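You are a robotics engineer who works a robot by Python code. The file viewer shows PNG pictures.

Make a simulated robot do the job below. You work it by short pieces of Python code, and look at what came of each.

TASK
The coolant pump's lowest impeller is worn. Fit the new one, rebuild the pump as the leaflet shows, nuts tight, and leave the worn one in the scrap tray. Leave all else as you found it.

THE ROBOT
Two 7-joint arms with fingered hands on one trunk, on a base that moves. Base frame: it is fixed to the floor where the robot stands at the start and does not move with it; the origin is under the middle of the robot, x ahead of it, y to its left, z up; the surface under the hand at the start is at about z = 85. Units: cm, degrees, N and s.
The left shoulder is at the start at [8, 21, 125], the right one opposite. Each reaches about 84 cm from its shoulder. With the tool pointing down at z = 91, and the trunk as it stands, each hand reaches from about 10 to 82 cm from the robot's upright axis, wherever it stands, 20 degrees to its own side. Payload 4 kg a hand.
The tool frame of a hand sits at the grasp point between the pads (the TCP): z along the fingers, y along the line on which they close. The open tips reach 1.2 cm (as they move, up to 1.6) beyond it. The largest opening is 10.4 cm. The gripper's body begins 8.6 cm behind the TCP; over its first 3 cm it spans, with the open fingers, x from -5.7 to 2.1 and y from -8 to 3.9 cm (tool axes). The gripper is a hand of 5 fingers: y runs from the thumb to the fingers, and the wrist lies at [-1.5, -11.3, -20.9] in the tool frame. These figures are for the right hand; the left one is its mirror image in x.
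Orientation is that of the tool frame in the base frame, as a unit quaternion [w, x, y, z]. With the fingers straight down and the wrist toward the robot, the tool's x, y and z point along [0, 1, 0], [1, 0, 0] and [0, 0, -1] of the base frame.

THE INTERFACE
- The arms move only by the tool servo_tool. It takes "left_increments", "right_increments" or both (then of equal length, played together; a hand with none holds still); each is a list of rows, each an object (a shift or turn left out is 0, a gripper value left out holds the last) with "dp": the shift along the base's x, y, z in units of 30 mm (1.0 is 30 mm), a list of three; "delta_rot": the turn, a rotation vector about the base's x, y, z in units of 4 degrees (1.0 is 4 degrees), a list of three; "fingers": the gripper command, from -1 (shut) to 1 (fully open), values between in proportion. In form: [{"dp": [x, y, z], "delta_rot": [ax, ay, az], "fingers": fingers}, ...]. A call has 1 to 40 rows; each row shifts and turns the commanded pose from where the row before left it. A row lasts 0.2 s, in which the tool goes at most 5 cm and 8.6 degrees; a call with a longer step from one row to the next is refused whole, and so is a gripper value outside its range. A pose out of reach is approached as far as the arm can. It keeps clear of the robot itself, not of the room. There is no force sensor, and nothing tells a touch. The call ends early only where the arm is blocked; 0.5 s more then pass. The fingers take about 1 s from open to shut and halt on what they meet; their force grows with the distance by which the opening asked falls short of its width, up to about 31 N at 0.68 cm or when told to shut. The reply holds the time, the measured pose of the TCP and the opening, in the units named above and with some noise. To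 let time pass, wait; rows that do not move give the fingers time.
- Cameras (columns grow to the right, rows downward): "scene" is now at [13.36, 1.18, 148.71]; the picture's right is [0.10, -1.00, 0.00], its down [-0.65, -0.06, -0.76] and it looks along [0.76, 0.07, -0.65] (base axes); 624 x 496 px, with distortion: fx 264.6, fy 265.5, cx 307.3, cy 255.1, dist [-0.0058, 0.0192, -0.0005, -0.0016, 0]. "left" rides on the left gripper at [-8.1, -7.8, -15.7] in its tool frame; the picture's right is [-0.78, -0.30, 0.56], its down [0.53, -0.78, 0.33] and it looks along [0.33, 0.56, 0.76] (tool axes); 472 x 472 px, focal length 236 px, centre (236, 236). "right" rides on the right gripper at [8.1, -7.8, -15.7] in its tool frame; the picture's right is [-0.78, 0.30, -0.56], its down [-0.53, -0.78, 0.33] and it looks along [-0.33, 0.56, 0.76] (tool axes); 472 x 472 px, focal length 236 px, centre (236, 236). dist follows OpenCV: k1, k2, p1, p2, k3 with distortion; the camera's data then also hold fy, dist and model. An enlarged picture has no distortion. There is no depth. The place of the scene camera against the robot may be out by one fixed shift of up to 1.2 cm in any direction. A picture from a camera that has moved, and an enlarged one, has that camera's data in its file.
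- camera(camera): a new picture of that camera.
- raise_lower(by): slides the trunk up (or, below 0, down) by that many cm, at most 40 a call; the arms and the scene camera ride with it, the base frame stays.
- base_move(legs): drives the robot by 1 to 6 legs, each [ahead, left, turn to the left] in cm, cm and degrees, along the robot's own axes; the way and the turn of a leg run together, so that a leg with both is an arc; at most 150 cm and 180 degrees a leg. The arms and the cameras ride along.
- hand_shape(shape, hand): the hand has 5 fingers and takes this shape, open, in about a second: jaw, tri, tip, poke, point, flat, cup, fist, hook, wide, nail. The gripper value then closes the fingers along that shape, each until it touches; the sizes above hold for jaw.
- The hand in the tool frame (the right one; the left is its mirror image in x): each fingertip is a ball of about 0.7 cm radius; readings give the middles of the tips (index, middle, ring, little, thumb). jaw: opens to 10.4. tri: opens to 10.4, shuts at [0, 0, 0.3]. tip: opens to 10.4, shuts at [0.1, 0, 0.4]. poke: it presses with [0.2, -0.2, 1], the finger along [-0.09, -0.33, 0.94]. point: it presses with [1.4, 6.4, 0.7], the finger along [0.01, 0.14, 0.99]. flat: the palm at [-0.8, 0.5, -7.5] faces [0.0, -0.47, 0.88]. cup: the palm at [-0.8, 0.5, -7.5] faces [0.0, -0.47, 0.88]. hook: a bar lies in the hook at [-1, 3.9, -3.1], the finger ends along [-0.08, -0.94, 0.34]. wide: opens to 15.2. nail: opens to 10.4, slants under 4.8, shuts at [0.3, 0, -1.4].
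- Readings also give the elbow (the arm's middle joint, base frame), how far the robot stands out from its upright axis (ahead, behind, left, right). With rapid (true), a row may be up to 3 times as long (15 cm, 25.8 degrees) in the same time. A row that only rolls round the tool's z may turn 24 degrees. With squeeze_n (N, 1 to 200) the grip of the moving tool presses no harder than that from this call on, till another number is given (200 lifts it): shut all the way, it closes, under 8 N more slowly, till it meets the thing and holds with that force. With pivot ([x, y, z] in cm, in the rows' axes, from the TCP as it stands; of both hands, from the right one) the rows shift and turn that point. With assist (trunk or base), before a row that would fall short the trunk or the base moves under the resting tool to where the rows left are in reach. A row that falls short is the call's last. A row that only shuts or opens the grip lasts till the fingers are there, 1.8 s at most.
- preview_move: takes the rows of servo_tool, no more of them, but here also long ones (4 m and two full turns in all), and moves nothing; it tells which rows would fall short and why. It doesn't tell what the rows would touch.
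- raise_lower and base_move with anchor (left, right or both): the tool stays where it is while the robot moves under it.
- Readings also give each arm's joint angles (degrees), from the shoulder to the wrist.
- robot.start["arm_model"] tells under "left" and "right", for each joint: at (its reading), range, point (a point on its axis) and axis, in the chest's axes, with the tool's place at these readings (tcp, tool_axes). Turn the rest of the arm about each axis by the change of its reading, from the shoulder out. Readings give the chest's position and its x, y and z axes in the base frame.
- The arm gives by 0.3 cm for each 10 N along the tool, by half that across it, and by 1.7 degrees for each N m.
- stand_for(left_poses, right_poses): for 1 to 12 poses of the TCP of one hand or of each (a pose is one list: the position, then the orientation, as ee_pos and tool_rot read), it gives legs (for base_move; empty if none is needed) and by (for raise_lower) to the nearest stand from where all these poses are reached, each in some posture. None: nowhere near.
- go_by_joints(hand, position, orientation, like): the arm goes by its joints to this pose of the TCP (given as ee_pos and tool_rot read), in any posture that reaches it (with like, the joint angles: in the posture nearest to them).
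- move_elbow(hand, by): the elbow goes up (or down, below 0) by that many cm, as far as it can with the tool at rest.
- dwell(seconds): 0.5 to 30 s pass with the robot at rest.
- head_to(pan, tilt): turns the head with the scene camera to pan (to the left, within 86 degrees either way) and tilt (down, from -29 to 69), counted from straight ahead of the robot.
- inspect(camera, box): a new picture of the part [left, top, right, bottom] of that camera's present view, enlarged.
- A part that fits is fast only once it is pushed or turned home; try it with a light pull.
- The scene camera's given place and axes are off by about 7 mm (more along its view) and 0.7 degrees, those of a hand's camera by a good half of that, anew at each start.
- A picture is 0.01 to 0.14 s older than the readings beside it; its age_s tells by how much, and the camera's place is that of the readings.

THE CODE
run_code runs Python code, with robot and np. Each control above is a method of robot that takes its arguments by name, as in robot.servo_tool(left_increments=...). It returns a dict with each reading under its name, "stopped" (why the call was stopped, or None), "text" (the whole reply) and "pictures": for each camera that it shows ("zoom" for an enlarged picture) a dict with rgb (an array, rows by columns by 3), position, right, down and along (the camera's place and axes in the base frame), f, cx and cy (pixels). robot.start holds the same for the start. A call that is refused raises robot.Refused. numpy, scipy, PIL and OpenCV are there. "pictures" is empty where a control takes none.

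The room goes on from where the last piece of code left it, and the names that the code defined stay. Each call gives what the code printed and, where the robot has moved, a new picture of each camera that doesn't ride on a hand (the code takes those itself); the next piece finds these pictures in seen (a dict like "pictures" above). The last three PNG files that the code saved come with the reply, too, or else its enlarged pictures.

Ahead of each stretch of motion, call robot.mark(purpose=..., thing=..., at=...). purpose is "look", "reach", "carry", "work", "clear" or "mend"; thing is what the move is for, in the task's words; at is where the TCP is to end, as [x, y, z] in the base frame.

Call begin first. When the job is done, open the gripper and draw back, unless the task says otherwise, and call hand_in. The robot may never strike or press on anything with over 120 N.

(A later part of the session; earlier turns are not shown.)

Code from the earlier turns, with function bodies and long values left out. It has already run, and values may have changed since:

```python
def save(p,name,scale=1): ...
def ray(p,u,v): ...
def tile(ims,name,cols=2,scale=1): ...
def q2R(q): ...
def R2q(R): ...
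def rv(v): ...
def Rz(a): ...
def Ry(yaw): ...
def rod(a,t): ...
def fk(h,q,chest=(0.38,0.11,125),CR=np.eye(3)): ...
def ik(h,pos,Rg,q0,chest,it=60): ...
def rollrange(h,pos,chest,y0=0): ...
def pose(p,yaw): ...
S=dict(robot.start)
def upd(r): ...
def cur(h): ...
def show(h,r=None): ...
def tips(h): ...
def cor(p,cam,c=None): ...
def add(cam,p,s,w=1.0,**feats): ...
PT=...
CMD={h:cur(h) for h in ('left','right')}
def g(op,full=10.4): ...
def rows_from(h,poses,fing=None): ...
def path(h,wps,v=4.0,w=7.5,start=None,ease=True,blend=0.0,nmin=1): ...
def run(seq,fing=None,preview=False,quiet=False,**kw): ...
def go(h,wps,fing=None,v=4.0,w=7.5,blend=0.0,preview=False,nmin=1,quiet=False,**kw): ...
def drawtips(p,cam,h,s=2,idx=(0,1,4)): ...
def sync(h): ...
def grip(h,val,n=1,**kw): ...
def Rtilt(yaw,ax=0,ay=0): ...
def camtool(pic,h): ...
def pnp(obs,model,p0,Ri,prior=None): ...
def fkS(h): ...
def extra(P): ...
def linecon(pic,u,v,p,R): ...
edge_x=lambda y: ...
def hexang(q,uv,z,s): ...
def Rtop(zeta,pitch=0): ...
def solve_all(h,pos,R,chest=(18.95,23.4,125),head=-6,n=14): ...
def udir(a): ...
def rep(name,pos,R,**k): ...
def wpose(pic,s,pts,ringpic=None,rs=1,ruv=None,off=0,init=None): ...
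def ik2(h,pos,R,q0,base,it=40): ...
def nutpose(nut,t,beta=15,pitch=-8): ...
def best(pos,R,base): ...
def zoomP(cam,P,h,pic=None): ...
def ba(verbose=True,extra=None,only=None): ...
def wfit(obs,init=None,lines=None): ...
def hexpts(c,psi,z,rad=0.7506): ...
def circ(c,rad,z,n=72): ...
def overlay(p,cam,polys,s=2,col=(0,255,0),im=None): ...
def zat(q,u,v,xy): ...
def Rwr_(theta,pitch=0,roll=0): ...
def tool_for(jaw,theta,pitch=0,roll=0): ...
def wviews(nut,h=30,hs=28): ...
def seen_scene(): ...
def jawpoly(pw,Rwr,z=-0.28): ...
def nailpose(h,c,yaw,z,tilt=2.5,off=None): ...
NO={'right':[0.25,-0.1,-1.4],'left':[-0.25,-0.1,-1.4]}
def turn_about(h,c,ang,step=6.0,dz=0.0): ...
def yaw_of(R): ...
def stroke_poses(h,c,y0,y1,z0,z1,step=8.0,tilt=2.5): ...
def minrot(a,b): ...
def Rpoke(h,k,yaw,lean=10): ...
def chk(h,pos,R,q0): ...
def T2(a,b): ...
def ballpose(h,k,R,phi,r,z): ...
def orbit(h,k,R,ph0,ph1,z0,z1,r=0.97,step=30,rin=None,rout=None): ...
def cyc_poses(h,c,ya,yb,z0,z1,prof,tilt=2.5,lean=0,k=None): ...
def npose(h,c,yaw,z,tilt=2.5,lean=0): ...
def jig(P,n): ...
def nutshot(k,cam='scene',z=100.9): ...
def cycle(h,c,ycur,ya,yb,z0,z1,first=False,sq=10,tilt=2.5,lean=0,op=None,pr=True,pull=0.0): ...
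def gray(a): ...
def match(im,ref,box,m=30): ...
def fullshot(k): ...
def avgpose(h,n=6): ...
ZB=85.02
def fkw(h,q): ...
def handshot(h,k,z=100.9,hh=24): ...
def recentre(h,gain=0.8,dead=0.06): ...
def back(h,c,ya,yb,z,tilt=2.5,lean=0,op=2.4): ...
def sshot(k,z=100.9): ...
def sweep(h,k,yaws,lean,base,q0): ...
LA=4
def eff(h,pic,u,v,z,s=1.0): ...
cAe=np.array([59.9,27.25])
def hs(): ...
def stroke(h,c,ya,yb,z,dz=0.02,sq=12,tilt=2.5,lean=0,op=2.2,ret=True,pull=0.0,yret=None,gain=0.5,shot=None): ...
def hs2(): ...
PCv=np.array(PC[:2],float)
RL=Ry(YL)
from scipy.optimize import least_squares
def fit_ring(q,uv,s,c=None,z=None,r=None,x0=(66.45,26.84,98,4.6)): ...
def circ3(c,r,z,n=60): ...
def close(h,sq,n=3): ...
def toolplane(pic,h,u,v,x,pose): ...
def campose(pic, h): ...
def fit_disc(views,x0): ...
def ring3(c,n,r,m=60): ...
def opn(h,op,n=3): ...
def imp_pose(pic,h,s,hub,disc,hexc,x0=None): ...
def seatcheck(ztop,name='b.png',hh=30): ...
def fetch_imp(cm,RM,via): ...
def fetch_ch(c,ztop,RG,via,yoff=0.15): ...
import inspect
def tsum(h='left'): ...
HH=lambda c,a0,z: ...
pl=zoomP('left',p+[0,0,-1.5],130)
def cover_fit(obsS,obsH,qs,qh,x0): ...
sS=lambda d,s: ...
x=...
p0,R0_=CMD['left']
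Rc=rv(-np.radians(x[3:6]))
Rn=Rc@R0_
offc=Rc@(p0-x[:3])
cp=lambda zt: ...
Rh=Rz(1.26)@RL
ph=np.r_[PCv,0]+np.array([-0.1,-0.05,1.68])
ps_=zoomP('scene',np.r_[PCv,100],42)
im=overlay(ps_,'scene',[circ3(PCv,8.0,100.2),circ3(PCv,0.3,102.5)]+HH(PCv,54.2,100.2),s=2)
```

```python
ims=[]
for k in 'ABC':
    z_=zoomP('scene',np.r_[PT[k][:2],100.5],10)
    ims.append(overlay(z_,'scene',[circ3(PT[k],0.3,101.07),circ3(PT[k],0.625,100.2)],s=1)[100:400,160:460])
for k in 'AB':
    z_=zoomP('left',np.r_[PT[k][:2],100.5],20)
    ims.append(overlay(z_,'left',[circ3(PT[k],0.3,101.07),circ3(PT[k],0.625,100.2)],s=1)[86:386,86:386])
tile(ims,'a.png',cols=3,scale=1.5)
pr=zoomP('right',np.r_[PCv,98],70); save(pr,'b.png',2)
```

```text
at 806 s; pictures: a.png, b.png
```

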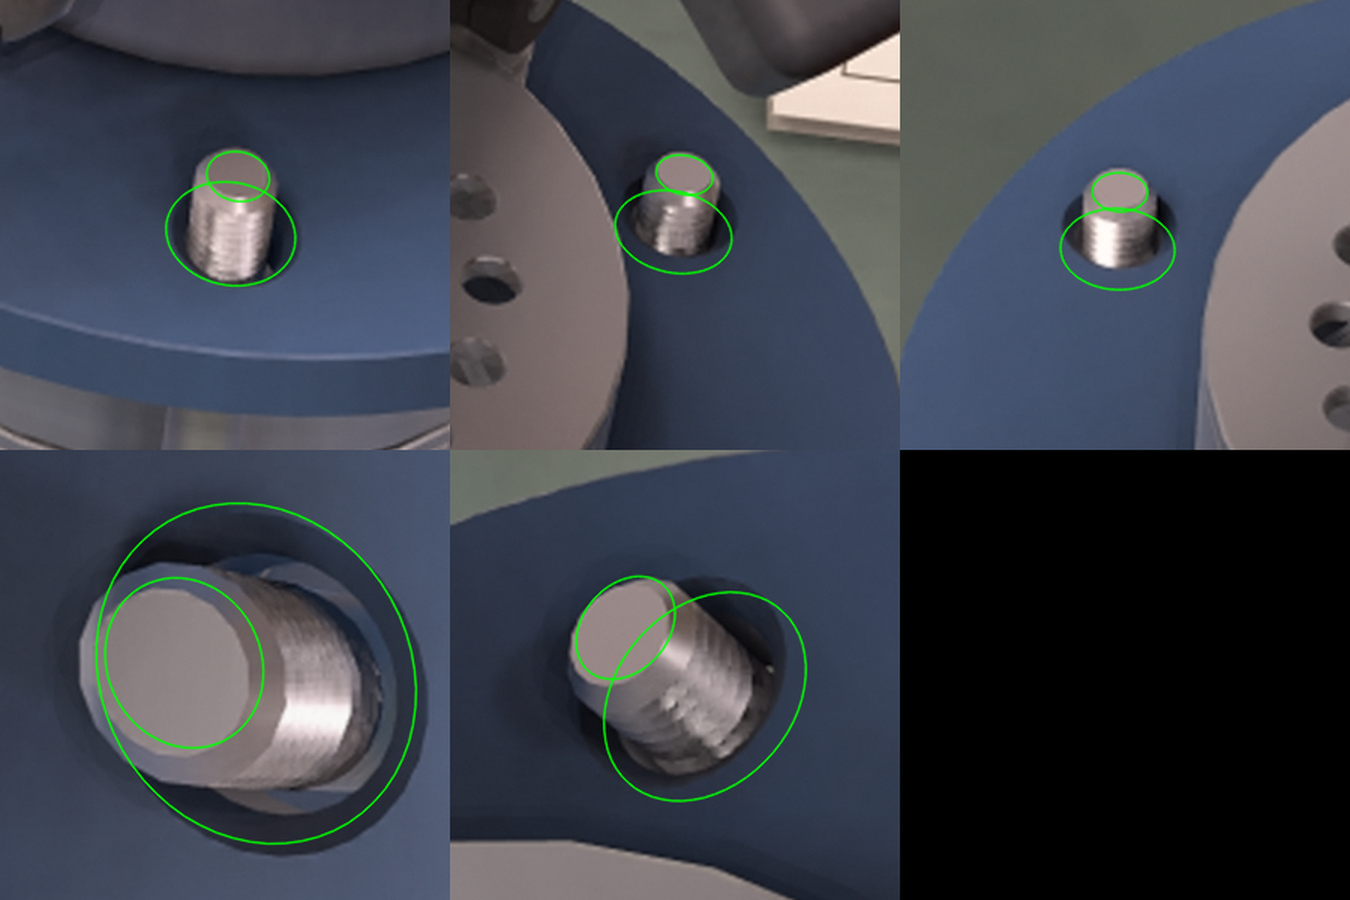

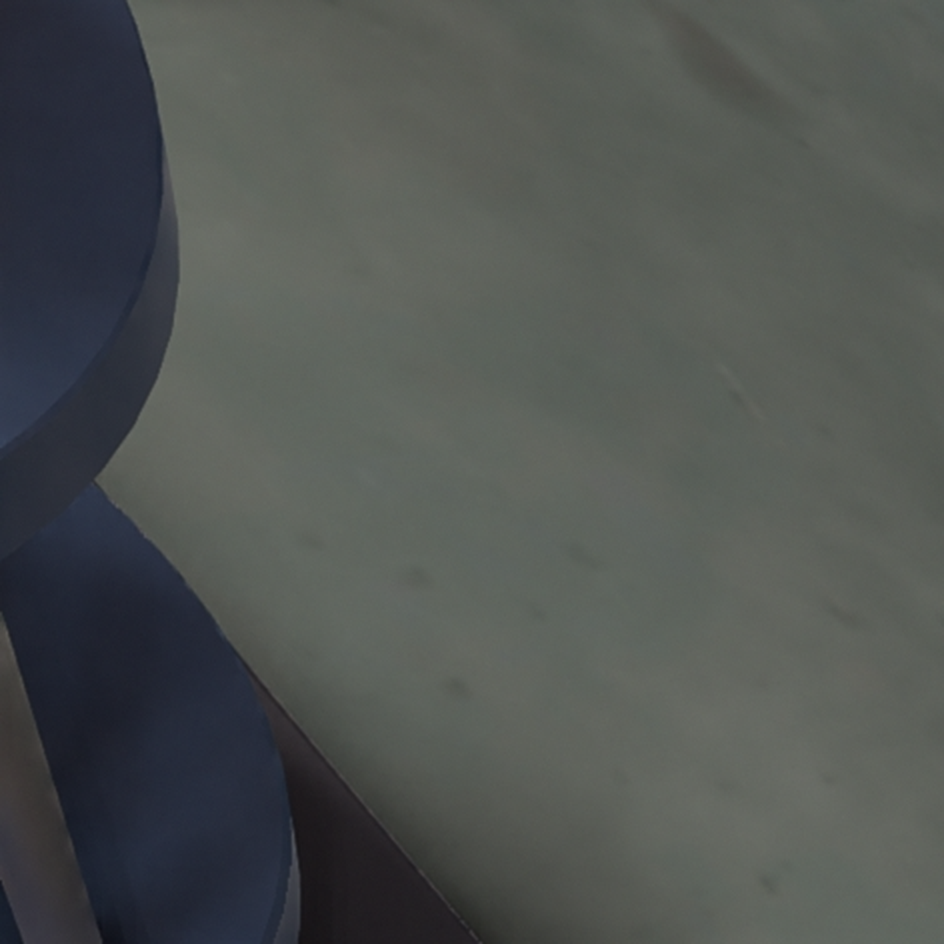

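```python
robot.mark(purpose='work',thing='cover',at=[66.6,26.8,101.8])
Rt_=rv(np.radians([0,0.8,0]))@Rh
run({'left':[(ph+[0.12,0.02,100.0],Rh),(ph+[0.28,0.05,99.95],Rt_),(ph+[0.3,0.05,99.85],Rt_)]})
def holeshots(name='a.png'):
    ims=[]
    for k in 'ABC':
        z_=zoomP('scene',np.r_[PT[k][:2],100.5],10)
        ims.append(overlay(z_,'scene',[circ3(PT[k],0.3,101.07),circ3(PT[k],0.625,100.2)],s=1)[100:400,160:460])
    tile(ims,name,cols=3,scale=1.5)
holeshots()
```

```text
left t 806.7 pos [ 66.62  26.73 101.91] yaw -34.5 tilt 0.8 open 8.88 q [16.7, 79.2, -82.4, 78.4, 57.5, -63.7, 36.0] elbow [47.7, 62.86, 119.98] 
   meas-cmd [-0.03 -0.11  0.38] [-0.62 -0.35  0.08]
at 807 s; pictures: scene, a.png
```

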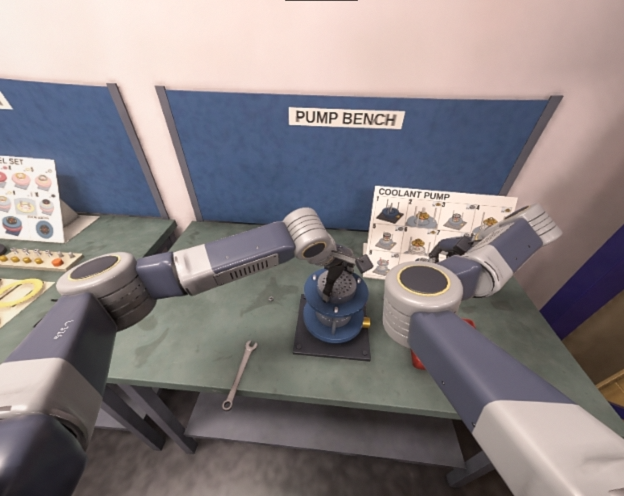

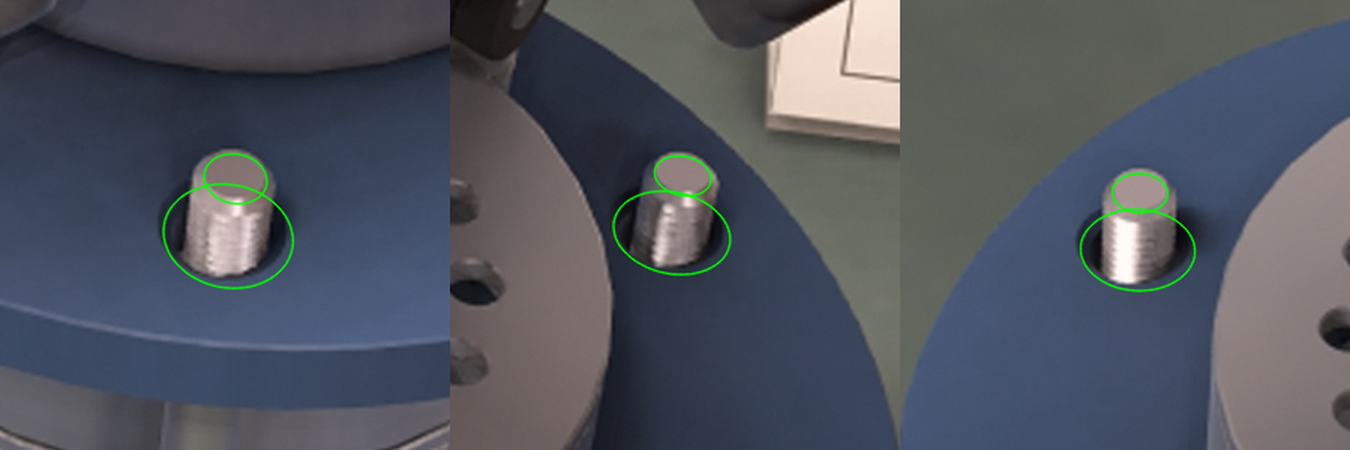

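```python
zc=zoomP('scene',[76,45,85.4],10); save(zc,'a.png',1.5)
zl=zoomP('left',[76,45,85.4],20); 
zb=zoomP('right',[76.2,9.5,85.4],20); za=zoomP('right',[76.5,2.4,85.4],20)
tile([zl,zb,za],'b.png',cols=3,scale=1)
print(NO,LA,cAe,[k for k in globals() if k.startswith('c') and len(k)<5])
```

```text
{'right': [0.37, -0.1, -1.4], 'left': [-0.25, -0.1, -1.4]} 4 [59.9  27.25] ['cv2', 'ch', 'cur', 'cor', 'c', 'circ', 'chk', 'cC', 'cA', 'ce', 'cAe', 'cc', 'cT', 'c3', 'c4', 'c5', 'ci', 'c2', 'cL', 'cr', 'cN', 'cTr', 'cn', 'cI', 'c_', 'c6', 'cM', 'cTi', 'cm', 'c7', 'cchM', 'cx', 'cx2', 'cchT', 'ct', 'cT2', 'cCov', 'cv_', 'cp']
at 807 s; pictures: a.png, b.png
```

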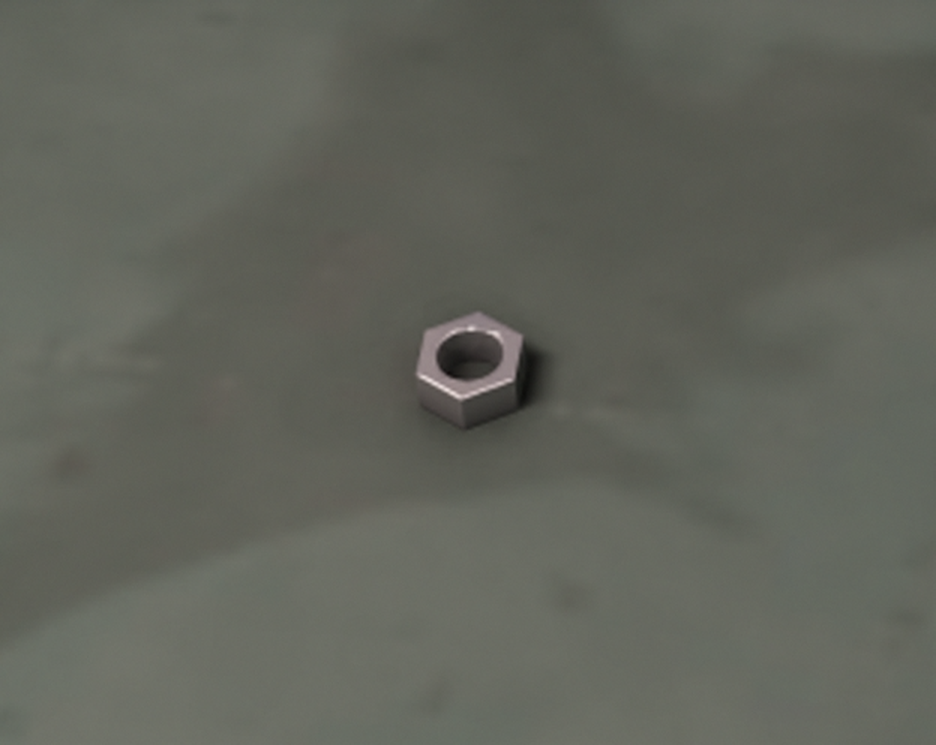

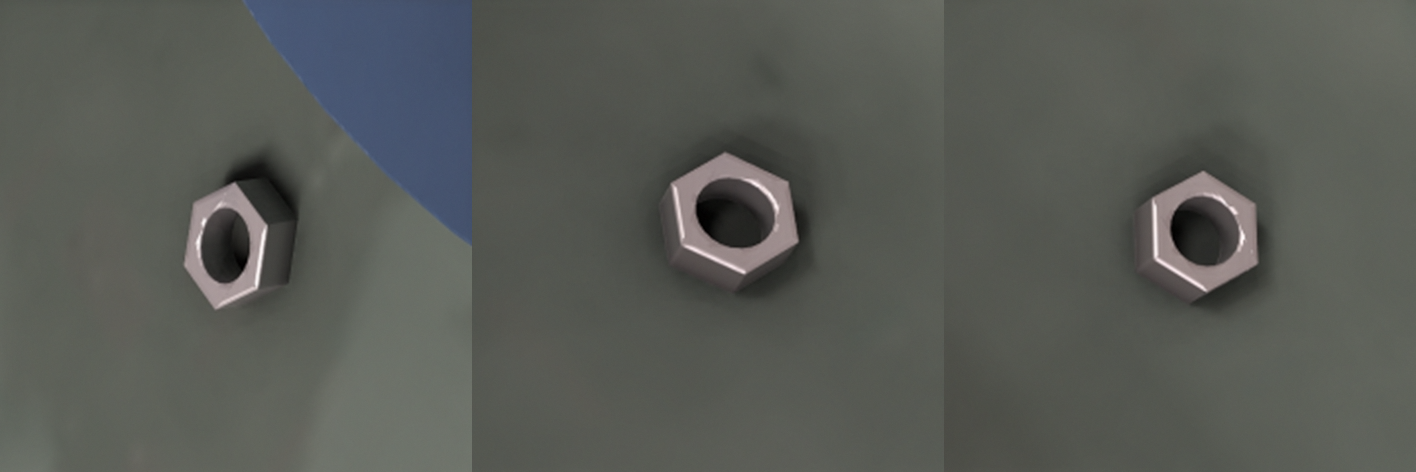

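```python
ZN=ZB+0.65
print('C scene',hexang(cor(zc,'scene'),[(478,312),(523,336),(514,379),(464,397),(417,373),(425,331)],ZN,1.5))
print('C left',hexang(cor(zl,'left'),[(235,182),(267,223),(257,290),(217,309),(184,265),(194,203)],ZN,1))
print('B right',hexang(cor(zb,'right'),[(725-472,152),(789-472,182),(799-472,241),(745-472,273),(683-472,244),(672-472,184)],ZN,1))
print('A right',hexang(cor(za,'right'),[(1203-944,171),(1257-944,204),(1258-944,263),(1207-944,292),(1154-944,259),(1153-944,199)],ZN,1))
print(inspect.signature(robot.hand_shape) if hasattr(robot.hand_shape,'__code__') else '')
show('right')
```

```text
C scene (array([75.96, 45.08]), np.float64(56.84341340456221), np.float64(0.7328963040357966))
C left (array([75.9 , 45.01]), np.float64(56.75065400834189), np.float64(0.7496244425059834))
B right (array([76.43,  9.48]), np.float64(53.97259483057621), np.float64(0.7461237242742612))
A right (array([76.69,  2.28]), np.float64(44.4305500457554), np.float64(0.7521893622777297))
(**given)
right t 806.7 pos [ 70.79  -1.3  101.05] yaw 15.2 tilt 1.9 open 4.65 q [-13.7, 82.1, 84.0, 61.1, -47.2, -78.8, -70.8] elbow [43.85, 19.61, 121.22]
at 807 s; pictures: none, as the robot has not moved
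```

```python
robot.mark(purpose='clear',thing='cover',at=[68,33,106.5])
run({'left':[(ph+[0.2,0.05,100.2],Rh)]*5},{'left':1.0},quiet=True); print(S['left_fingertips'])
assert S['left_fingertips'][4][1]<-5.6
go('left',[(ph+[0.2,0.05,104.3],Rh),(np.array([71,38,107.]),Rh)],v=4,blend=0.8,quiet=True)
upd(robot.hand_shape(shape='nail',hand='left')); 
nC=np.array([75.93,45.04]); yC=-33.2
robot.mark(purpose='reach',thing='nut',at=[*npose('left',nC,yC,ZB+0.87)[0].round(1)])
Ph=npose('left',nC,yC,ZB+3.2)
go('left',[(Ph[0]+[0,0,12],Ph[1]),Ph],fing=g(2.3),v=3.6,blend=1.0)
print(S['left_fingertips'])
pl=zoomP('left',np.r_[nC,ZN+1],40)
im=overlay(pl,'left',[hexpts(nC,56.8,ZN)],s=2.2); save({'rgb':im},'b.png')
holeshots()
```

```text
[[-0.87, 5.76, 0.27], [0.92, 5.9, 0.45], [2.48, -0.64, -5.58], [3.61, -0.8, -6.35], [-0.07, -5.95, 0.23]]
left t 813.4 pos [76.03 45.32 86.72] yaw -33.3 tilt 2.5 open 2.32 q [30.5, 64.1, -82.6, 52.9, 68.8, -45.7, -6.4] elbow [42.58, 68.36, 112.79] 
   meas-cmd [-0.07  0.09 -0.1 ] [-0.21  0.1  -0.08]
[[-0.21, 1.91, -1.28], [0.9, -0.37, -4.71], [2.47, -0.75, -5.48], [3.59, -0.73, -6.23], [-0.16, -1.96, -1.5]]
at 813 s; pictures: scene, b.png, a.png
```

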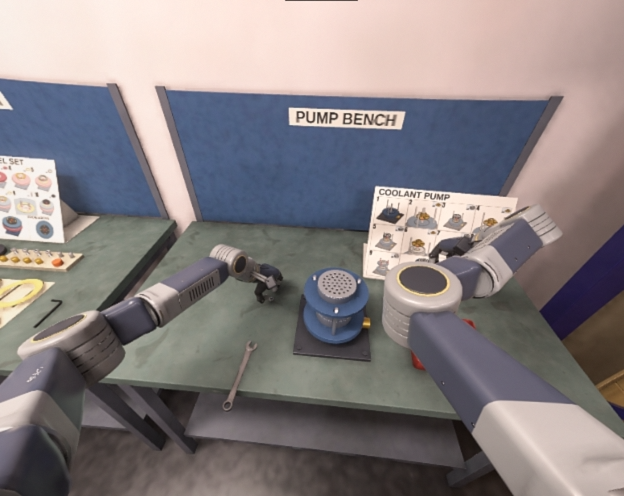

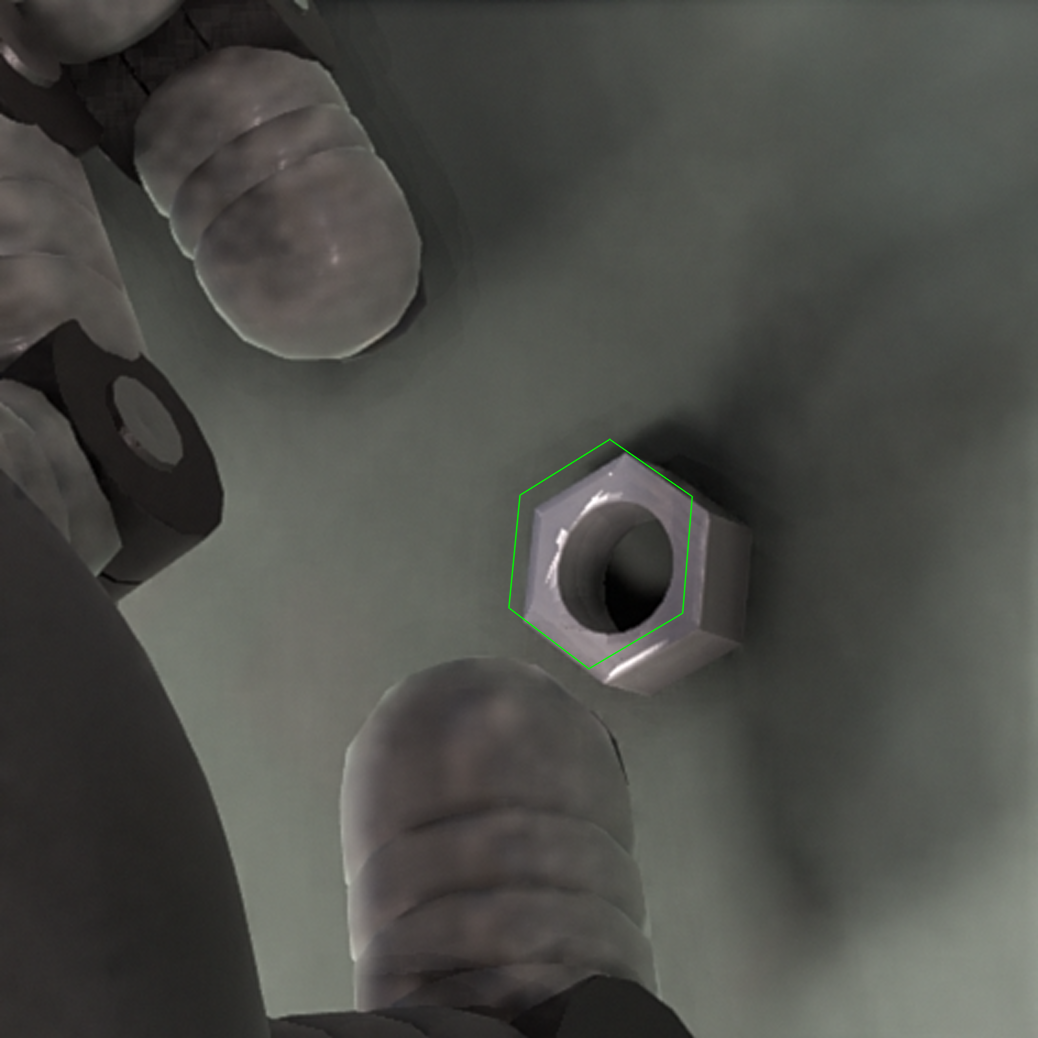

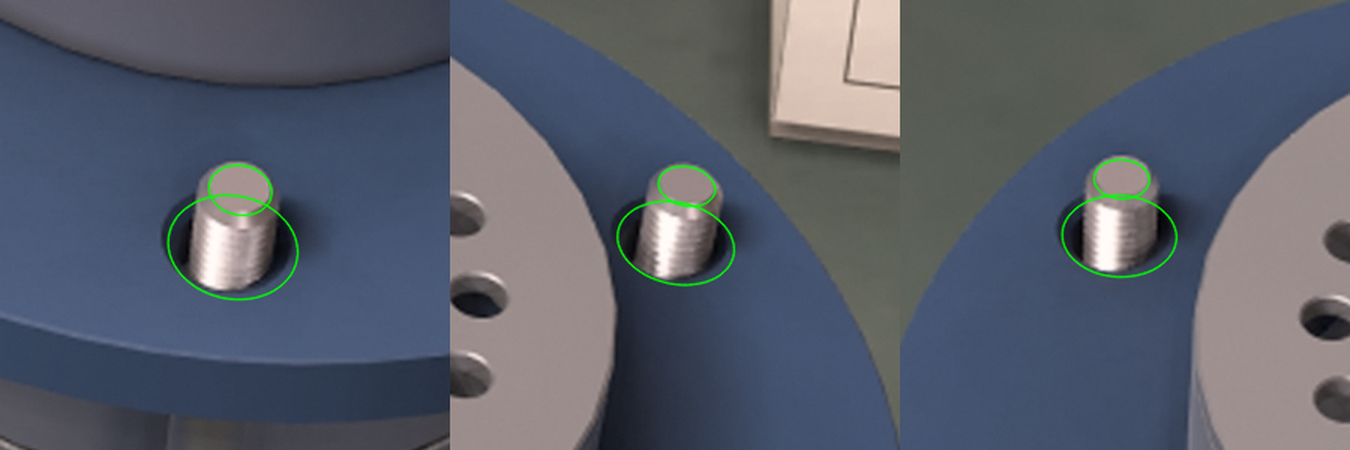

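```python
def nut_eff(h,pic,uv,z,s):
    c,psi,r=hexang(cor(pic,h),uv,z,s); p,R=cur(h)
    ce=CMD[h][0]+CMD[h][1]@(R.T@(np.r_[c,z]-p)); print('seen',c.round(2),round(psi,1),round(r,3),'in cmd frame',ce.round(2)); return ce,psi
ce,psi=nut_eff('left',pl,[(626,453),(706,510),(697,626),(606,683),(524,622),(535,509)],ZN,2.2)
dz=ce[2]-ZN; yC=psi-90
ps=[npose('left',ce,yC,ZB+dz+z) for z in (2.3,1.5,1.05,0.87)]
run({'left':ps})
a=zoomP('scene',np.r_[nC,ZN+0.5],12)
close('left',6,3); print(S['left_opening'],S['left_fingertips'])
b=zoomP('scene',np.r_[nC,ZN+0.5],12); pl=zoomP('left',np.r_[nC,ZN],24)
tile([a,b,pl],'a.png',cols=3,scale=0.9)
```

```text
seen [75.78 45.06] 57.1 0.744 in cmd frame [75.85 44.97 85.77]
left t 814.6 pos [75.88 45.11 84.66] yaw -32.9 tilt 2.9 open 2.32 q [29.2, 62.1, -82.8, 50.4, 67.5, -43.6, -6.6] elbow [42.86, 67.22, 111.78] 
   meas-cmd [-0.14 -0.05  0.08] [0.2  0.31 0.07]
0.81 [[-0.47, 0.98, -1.3], [0.92, -0.41, -5.72], [2.5, -0.58, -6.41], [3.75, -0.67, -6.92], [-0.32, -1.21, -1.51]]
at 817 s; pictures: scene, a.png
```

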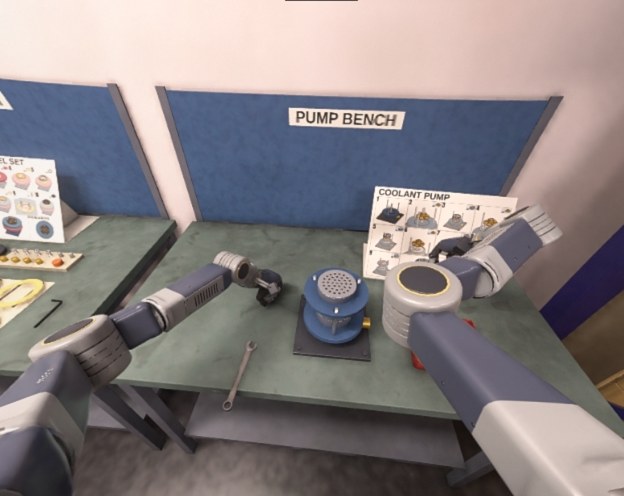

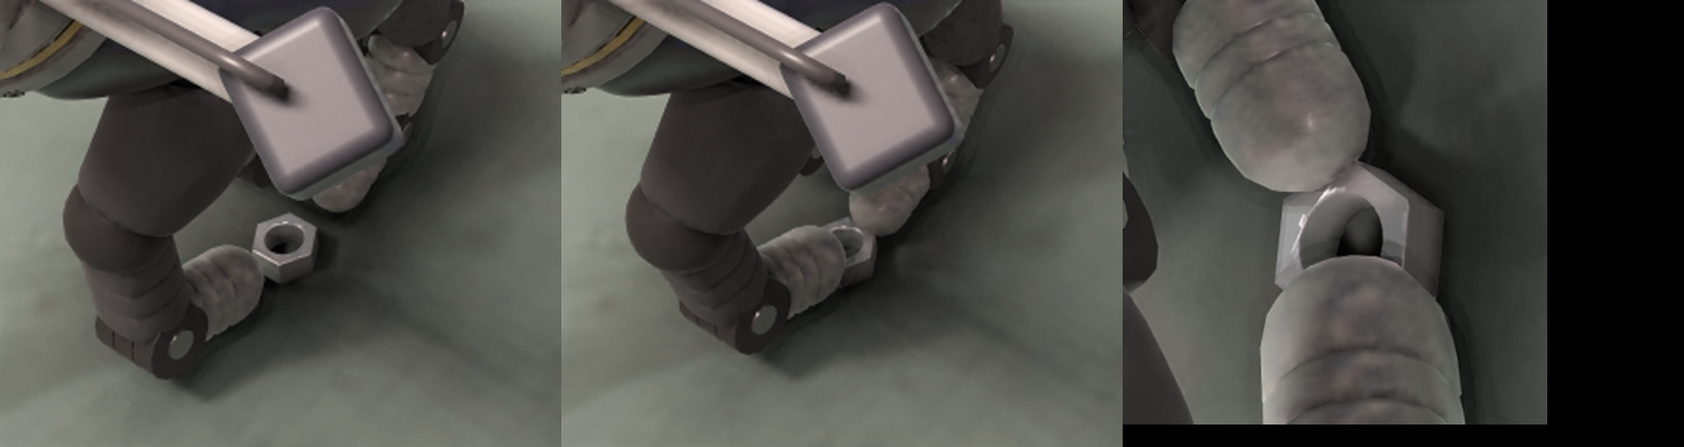

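```python
robot.mark(purpose='mend',thing='nut',at=[*npose('left',nC,yC,ZB+0.8)[0].round(1)])
opn('left',2.2,1)
run({'left':[npose('left',ce,yC,ZB+dz+z) for z in (0.7,0.6)]})
close('left',6,3); print(S['left_opening'],S['left_fingertips'],cur('left')[0])
robot.mark(purpose='carry',thing='nut',at=[70.4,32.4,101])
p0,R0_=CMD['left']
run({'left':[(p0+[0,0,d],R0_) for d in (0.4,1.2,2.0)]}); print(S['left_opening'],S['left_fingertips'])
tp=tips('left')[[0,4]].mean(0)
b=zoomP('scene',tp+[0,0,-0.5],12); pl=zoomP('left',tp+[0,0,-0.4],24)
tile([b,pl],'a.png',cols=2,scale=1.4)
```

```text
left t 819.2 pos [76.06 45.29 84.57] yaw -32.8 tilt 2.7 open 2.18 q [29.1, 61.9, -82.7, 50.1, 67.6, -43.3, -7.0] elbow [42.73, 67.32, 111.57] 
   meas-cmd [0.04 0.13 0.26] [0.16 0.16 0.17]
0.93 [[-0.34, 1.13, -1.4], [0.83, -0.46, -5.45], [2.47, -0.71, -6.19], [3.55, -0.7, -6.66], [-0.34, -1.28, -1.41]] [76.06 45.32 84.55]
left t 821.9 pos [75.86 45.06 86.37] yaw -32.8 tilt 2.7 open 0.86 q [30.3, 63.4, -82.2, 53.2, 66.8, -45.8, -5.0] elbow [42.68, 68.2, 112.19] 
   meas-cmd [-0.16 -0.1   0.06] [0.16 0.16 0.17]
0.86 [[-0.43, 1.01, -1.33], [0.78, -0.16, -5.77], [2.45, -0.42, -6.53], [3.64, -0.53, -7.14], [-0.34, -1.28, -1.41]]
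at 822 s; pictures: scene, a.png
```

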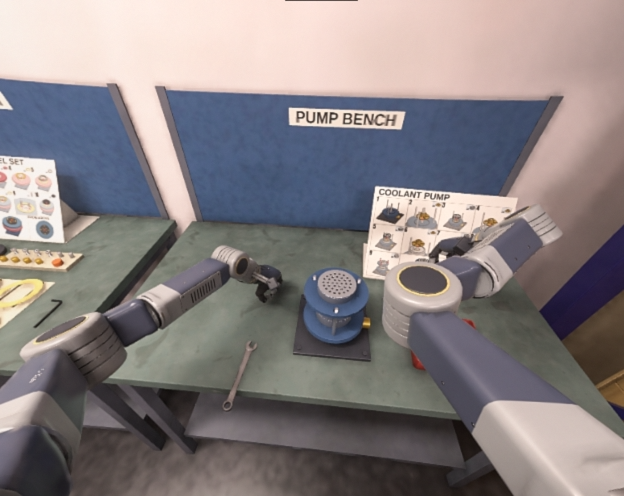

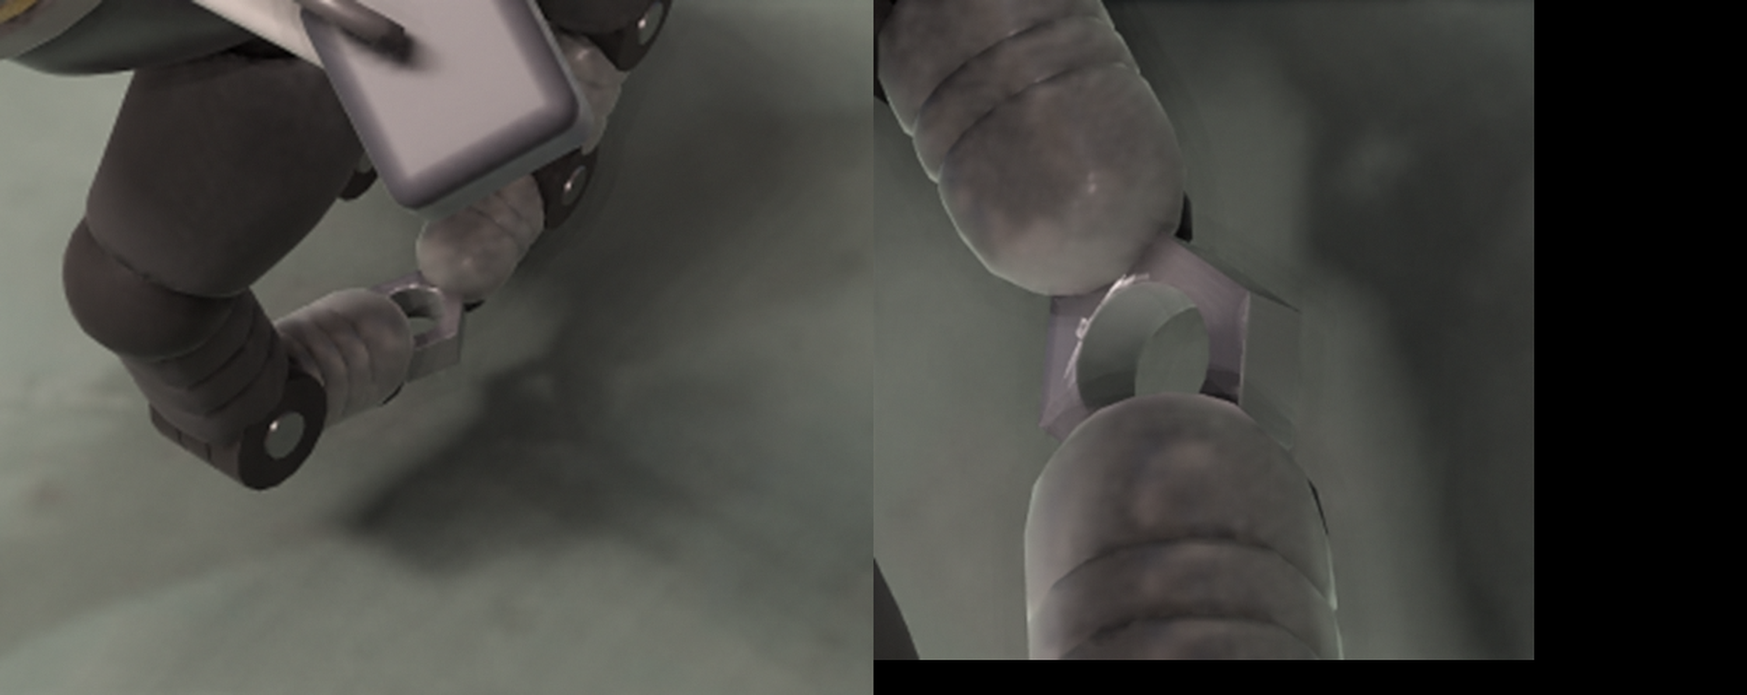

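```python
def nutfit(h,pic,top,bot,s,x0=None,free=False,extra=None):
    """top/bot: {k:(u,v)} corner k (ccw from above); returns top centre, R"""
    q=cor(pic,h); p,R=cur(h)
    views=[(q,s,top,bot)]+([] if extra is None else extra)
    def mod(x):
        Rm=rv(np.radians([x[4],x[5],0]))@Rz(x[3]); return lambda k,z:x[:3]+Rm@np.array([0.7506*np.cos(np.radians(60*k)),0.7506*np.sin(np.radians(60*k)),z])
    def f(x):
        m=mod(x); out=[]
        for q_,s_,t_,b_ in views:
            for d_,z in ((t_,0),(b_,-0.65)):
                for k,(u,v) in d_.items(): out+=list(np.cross(m(k,z)-q_['position'],ray(q_,u/s_,v/s_))/0.015)
        return out+[(x[2]-x0[2])/0.06]+list(x[4:6]/(6 if free else 0.1))
    o=least_squares(f,np.r_[x0,0,0]); x=o.x
    print('nut top',x[:3].round(2),'psi',x[3].round(1),'tilt',x[4:6].round(1),'rms',np.sqrt(np.mean(o.fun**2)).round(2),'tool',(R.T@(x[:3]-p)).round(2)); return x
p,R=cur('left'); t0=p+R@np.array([-0.25,-0.1,-1.4])+[0,0,-0.29]
uv=lambda u,v:(u-873.6,v)
for k0 in (0,):
    x=nutfit('left',pl,{0:uv(1172,235),-1:uv(1249,294),1:uv(1050,297),2:uv(1040,427)},{-1:uv(1301,313),-2:uv(1296,448)},1.4,np.r_[t0,-63],free=True)
nt=R.T@(x[:3]-p)   # nut top centre in the tool frame
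robot.mark(purpose='carry',thing='nut',at=[70.4,32.4,101.2])
def ntpose(h,c,yaw,ztop,nt,tilt=2.5,lean=0):
    R=Rtilt(yaw,tilt,0)@rv(np.radians([0,lean,0])); return np.r_[c[:2],ztop]-R@nt,R
recentre('left',0.7)
P1=ntpose('left',PT['C'],-6,102.3,nt)
go('left',[(p0+[0,0,8],R0_),(np.array([75,42,101.]),Rtilt(-18,2.5)),(P1[0]+[1.5,3,3.2],Rtilt(-9,2.5)),(P1[0]+[0,0,2],P1[1]),P1],v=3.2,w=6,blend=0.7)
print(S['left_opening'],S['left_fingertips'])
pl=zoomP('left',np.r_[PT['C'][:2],101.5],24); b=zoomP('scene',np.r_[PT['C'][:2],101.5],12)
im=overlay(pl,'left',[circ3(PT['C'],0.3,101.07),hexpts(PT['C'],24,102.3)],s=2); save({'rgb':im},'a.png')
im=overlay(b,'scene',[circ3(PT['C'],0.3,101.07),hexpts(PT['C'],24,102.3)],s=1.6); save({'rgb':im},'b.png')
```

```text
nut top [75.76 45.1  87.46] psi -61.6 tilt [ 2.1 -3.2] rms 1.42 tool [-0.02 -0.16 -1.09]
left t 824.5 pos [ 70.36  32.31 101.23] yaw -6.0 tilt 2.7 open 0.77 q [15.8, 79.3, -82.6, 73.4, 48.4, -75.3, 59.2] elbow [47.7, 62.23, 120.37] 
   meas-cmd [-0.06  0.11  0.02] [ 0.12  0.17 -0.  ]
0.77 [[-0.43, 1.01, -1.33], [0.78, -0.16, -5.77], [2.45, -0.42, -6.53], [3.64, -0.53, -7.14], [-0.25, -1.35, -1.49]]
at 825 s; pictures: scene, a.png, b.png
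```

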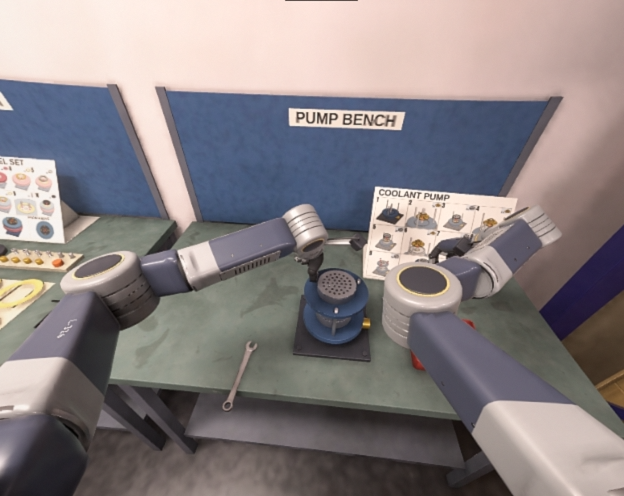

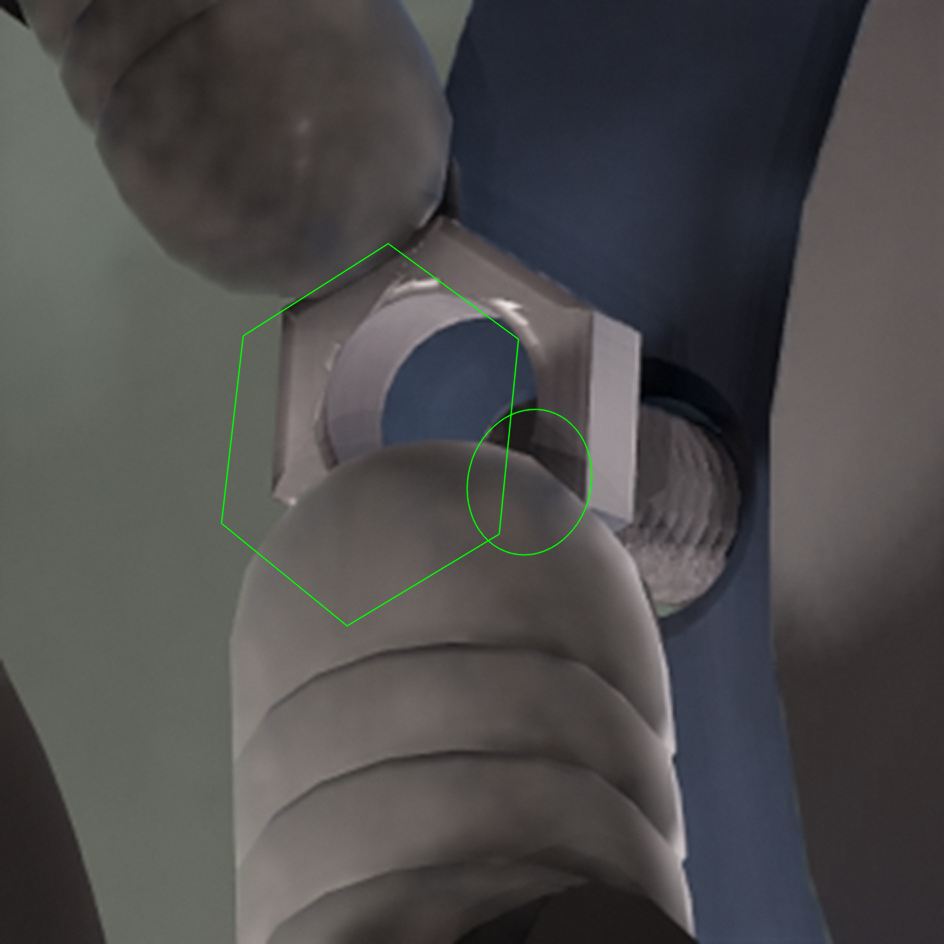

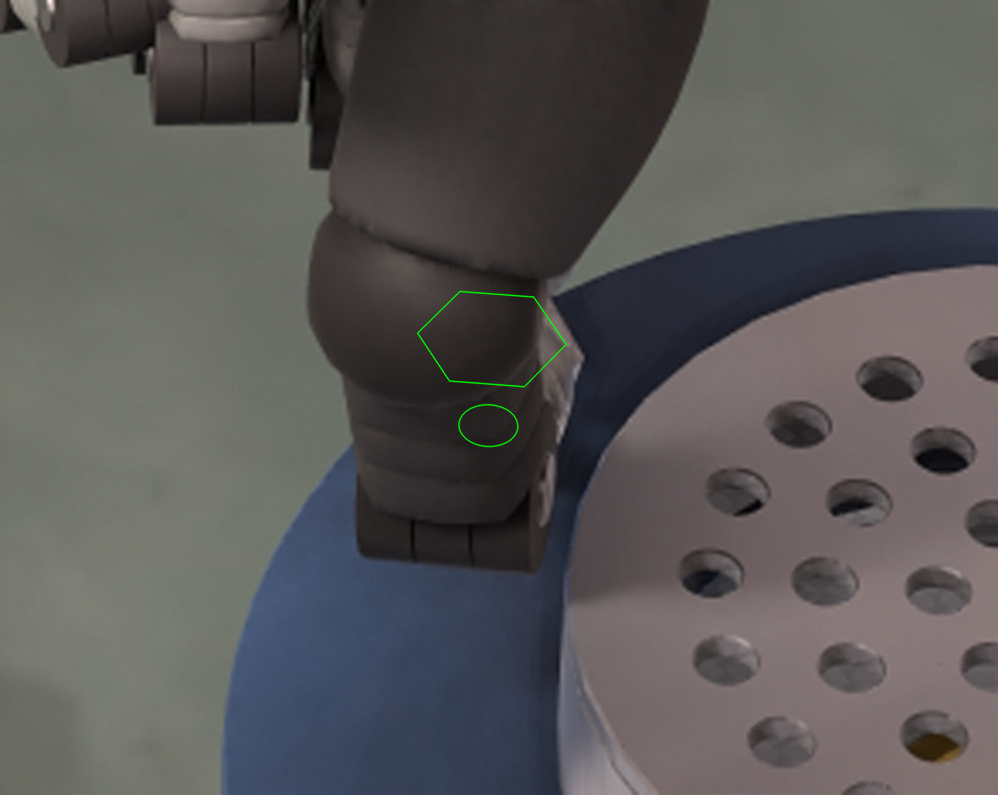

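```python
p,R=cur('left')
x=nutfit('left',pl,{0:(444,217),-1:(593,312),-2:(589,504),1:(284,309),2:(272,494)},{-1:(641,335),-2:(634,522)},2,np.r_[PT['C'][:2],102.25,-36],free=True)
def nutpolys(x):
    Rm=rv(np.radians([x[4],x[5],0]))@Rz(x[3]); H_=lambda z,r=0.7506:x[:3]+hexpts([0,0],0,z,r)@Rm.T
    return [H_(0),H_(-0.65),x[:3]+circ3([0,0],0.44,0)@Rm.T,x[:3]+circ3([0,0],0.44,-0.65)@Rm.T]
im=overlay(pl,'left',nutpolys(x),s=2); im=overlay(pl,'left',[circ3(PT['C'],0.4,z) for z in (100.97,100.2)]+[circ3(PT['C'],0.3,101.07),circ3(np.array(PT['C'])+[0.1,0.05,0],0.625,100.2)],s=2,im=im,col=(255,0,0)); save({'rgb':im},'a.png')
im=overlay(b,'scene',nutpolys(x),s=1.6); save({'rgb':im[200:560,350:700]},'b.png',2.5)
```

```text
nut top [ 70.27  31.93 102.22] psi -33.9 tilt [ 9.7 -9.2] rms 0.59 tool [-0.39 -0.09 -0.99]
at 825 s; pictures: a.png, b.png
```

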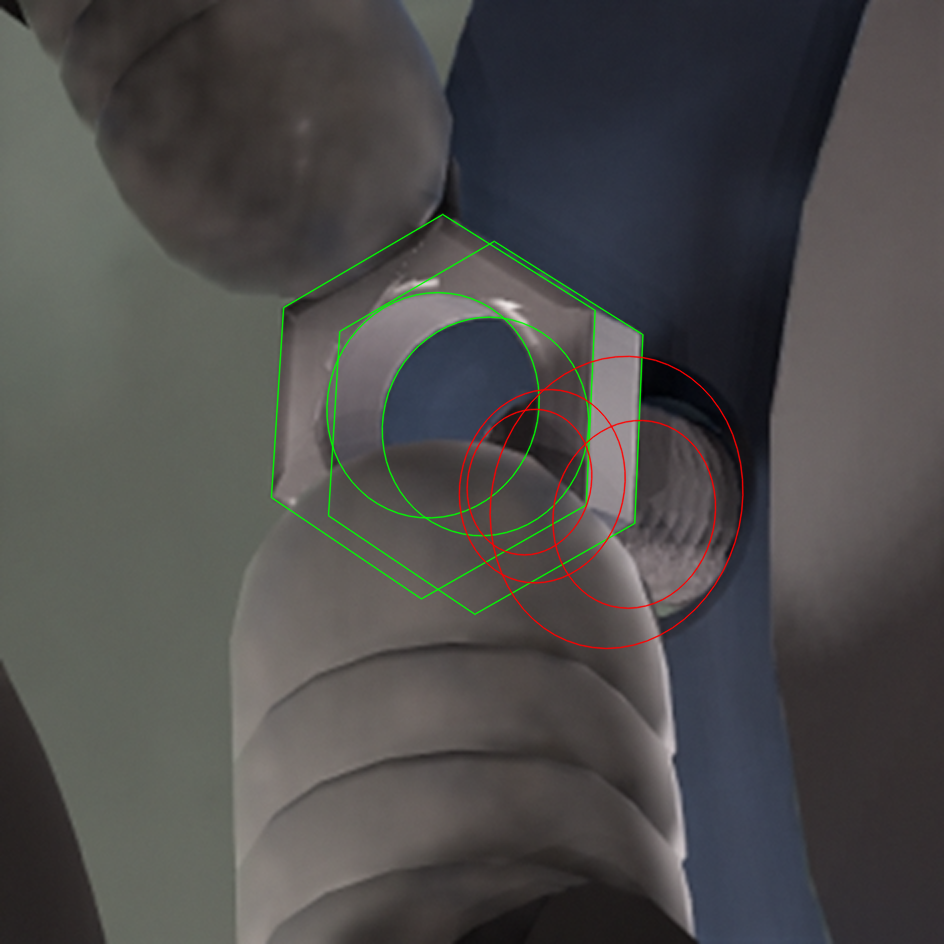

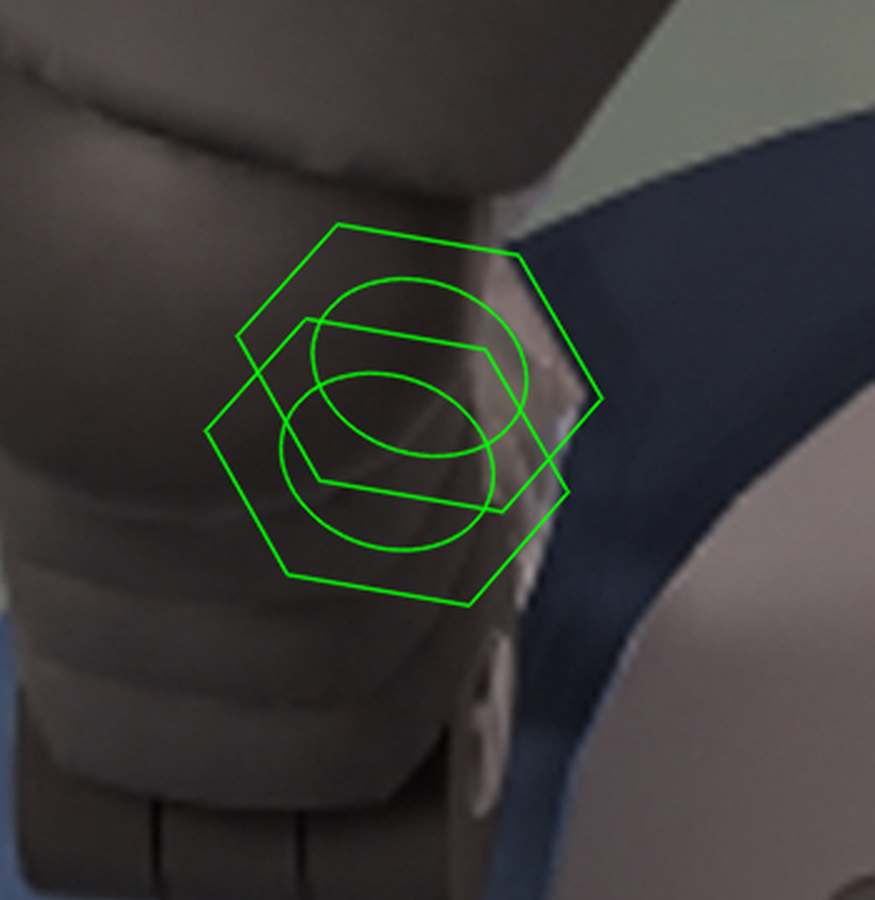

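```python
def level_pose(h,x,stud,zb,k=0.8):
    """pose that brings the fitted nut's bottom centre to stud (both in the reading's frame), tilt taken out by k"""
    p,R=cur(h); Rm=rv(np.radians([x[4],x[5],0])); nb=x[:3]-0.65*Rm[:,2]
    Rc=rv(-k*np.radians([x[4],x[5],0])); e=p-CMD[h][0]
    return np.r_[stud[:2],zb]+Rc@(p-nb)-e, Rc@CMD[h][1]
P2=level_pose('left',x,np.array([70.26,32.08]),101.2,0.8); print(P2[0],CMD['left'][0])
ps=path('left',[P2],v=1,w=3.5,ease=False,nmin=3)
run({'left':ps},preview=True)
run({'left':ps}); print(S['left_fingertips'])
pl=zoomP('left',np.r_[PT['C'][:2],101.3],24); b=zoomP('scene',np.r_[PT['C'][:2],101.5],12)
im=overlay(pl,'left',[circ3(PT['C'],0.4,z) for z in (100.97,100.2)]+[circ3(np.array(PT['C'])+[0.1,0.05,0],0.625,100.2)],s=2,col=(255,0,0)); save({'rgb':im},'a.png')
im=overlay(b,'scene',[circ3(PT['C'],0.3,101.07),hexpts(PT['C'],26,101.85)],s=1.6); save({'rgb':im},'b.png')
```

```text
[ 70.25  32.2  100.79] [ 70.42  32.2  101.21]
4 rows: every row is in reach
left fingertips at the last pose, as now bent (base frame): [[71.5, 31.9, 102.0], [71.2, 33.8, 106.3], [71.3, 35.6, 106.9], [71.4, 36.9, 107.2], [69.2, 32.3, 102.5]]
left t 825.8 pos [ 70.3   32.35 100.78] yaw -6.9 tilt 12.4 open 0.77 q [18.4, 77.4, -78.5, 70.2, 57.2, -72.0, 53.9] elbow [47.25, 63.6, 119.13] 
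   meas-cmd [ 0.05  0.15 -0.01] [-0.13  0.02 -0.  ]
[[-0.43, 1.01, -1.33], [0.78, -0.16, -5.77], [2.45, -0.42, -6.53], [3.64, -0.53, -7.14], [-0.25, -1.35, -1.49]]
at 826 s; pictures: scene, a.png, b.png
```

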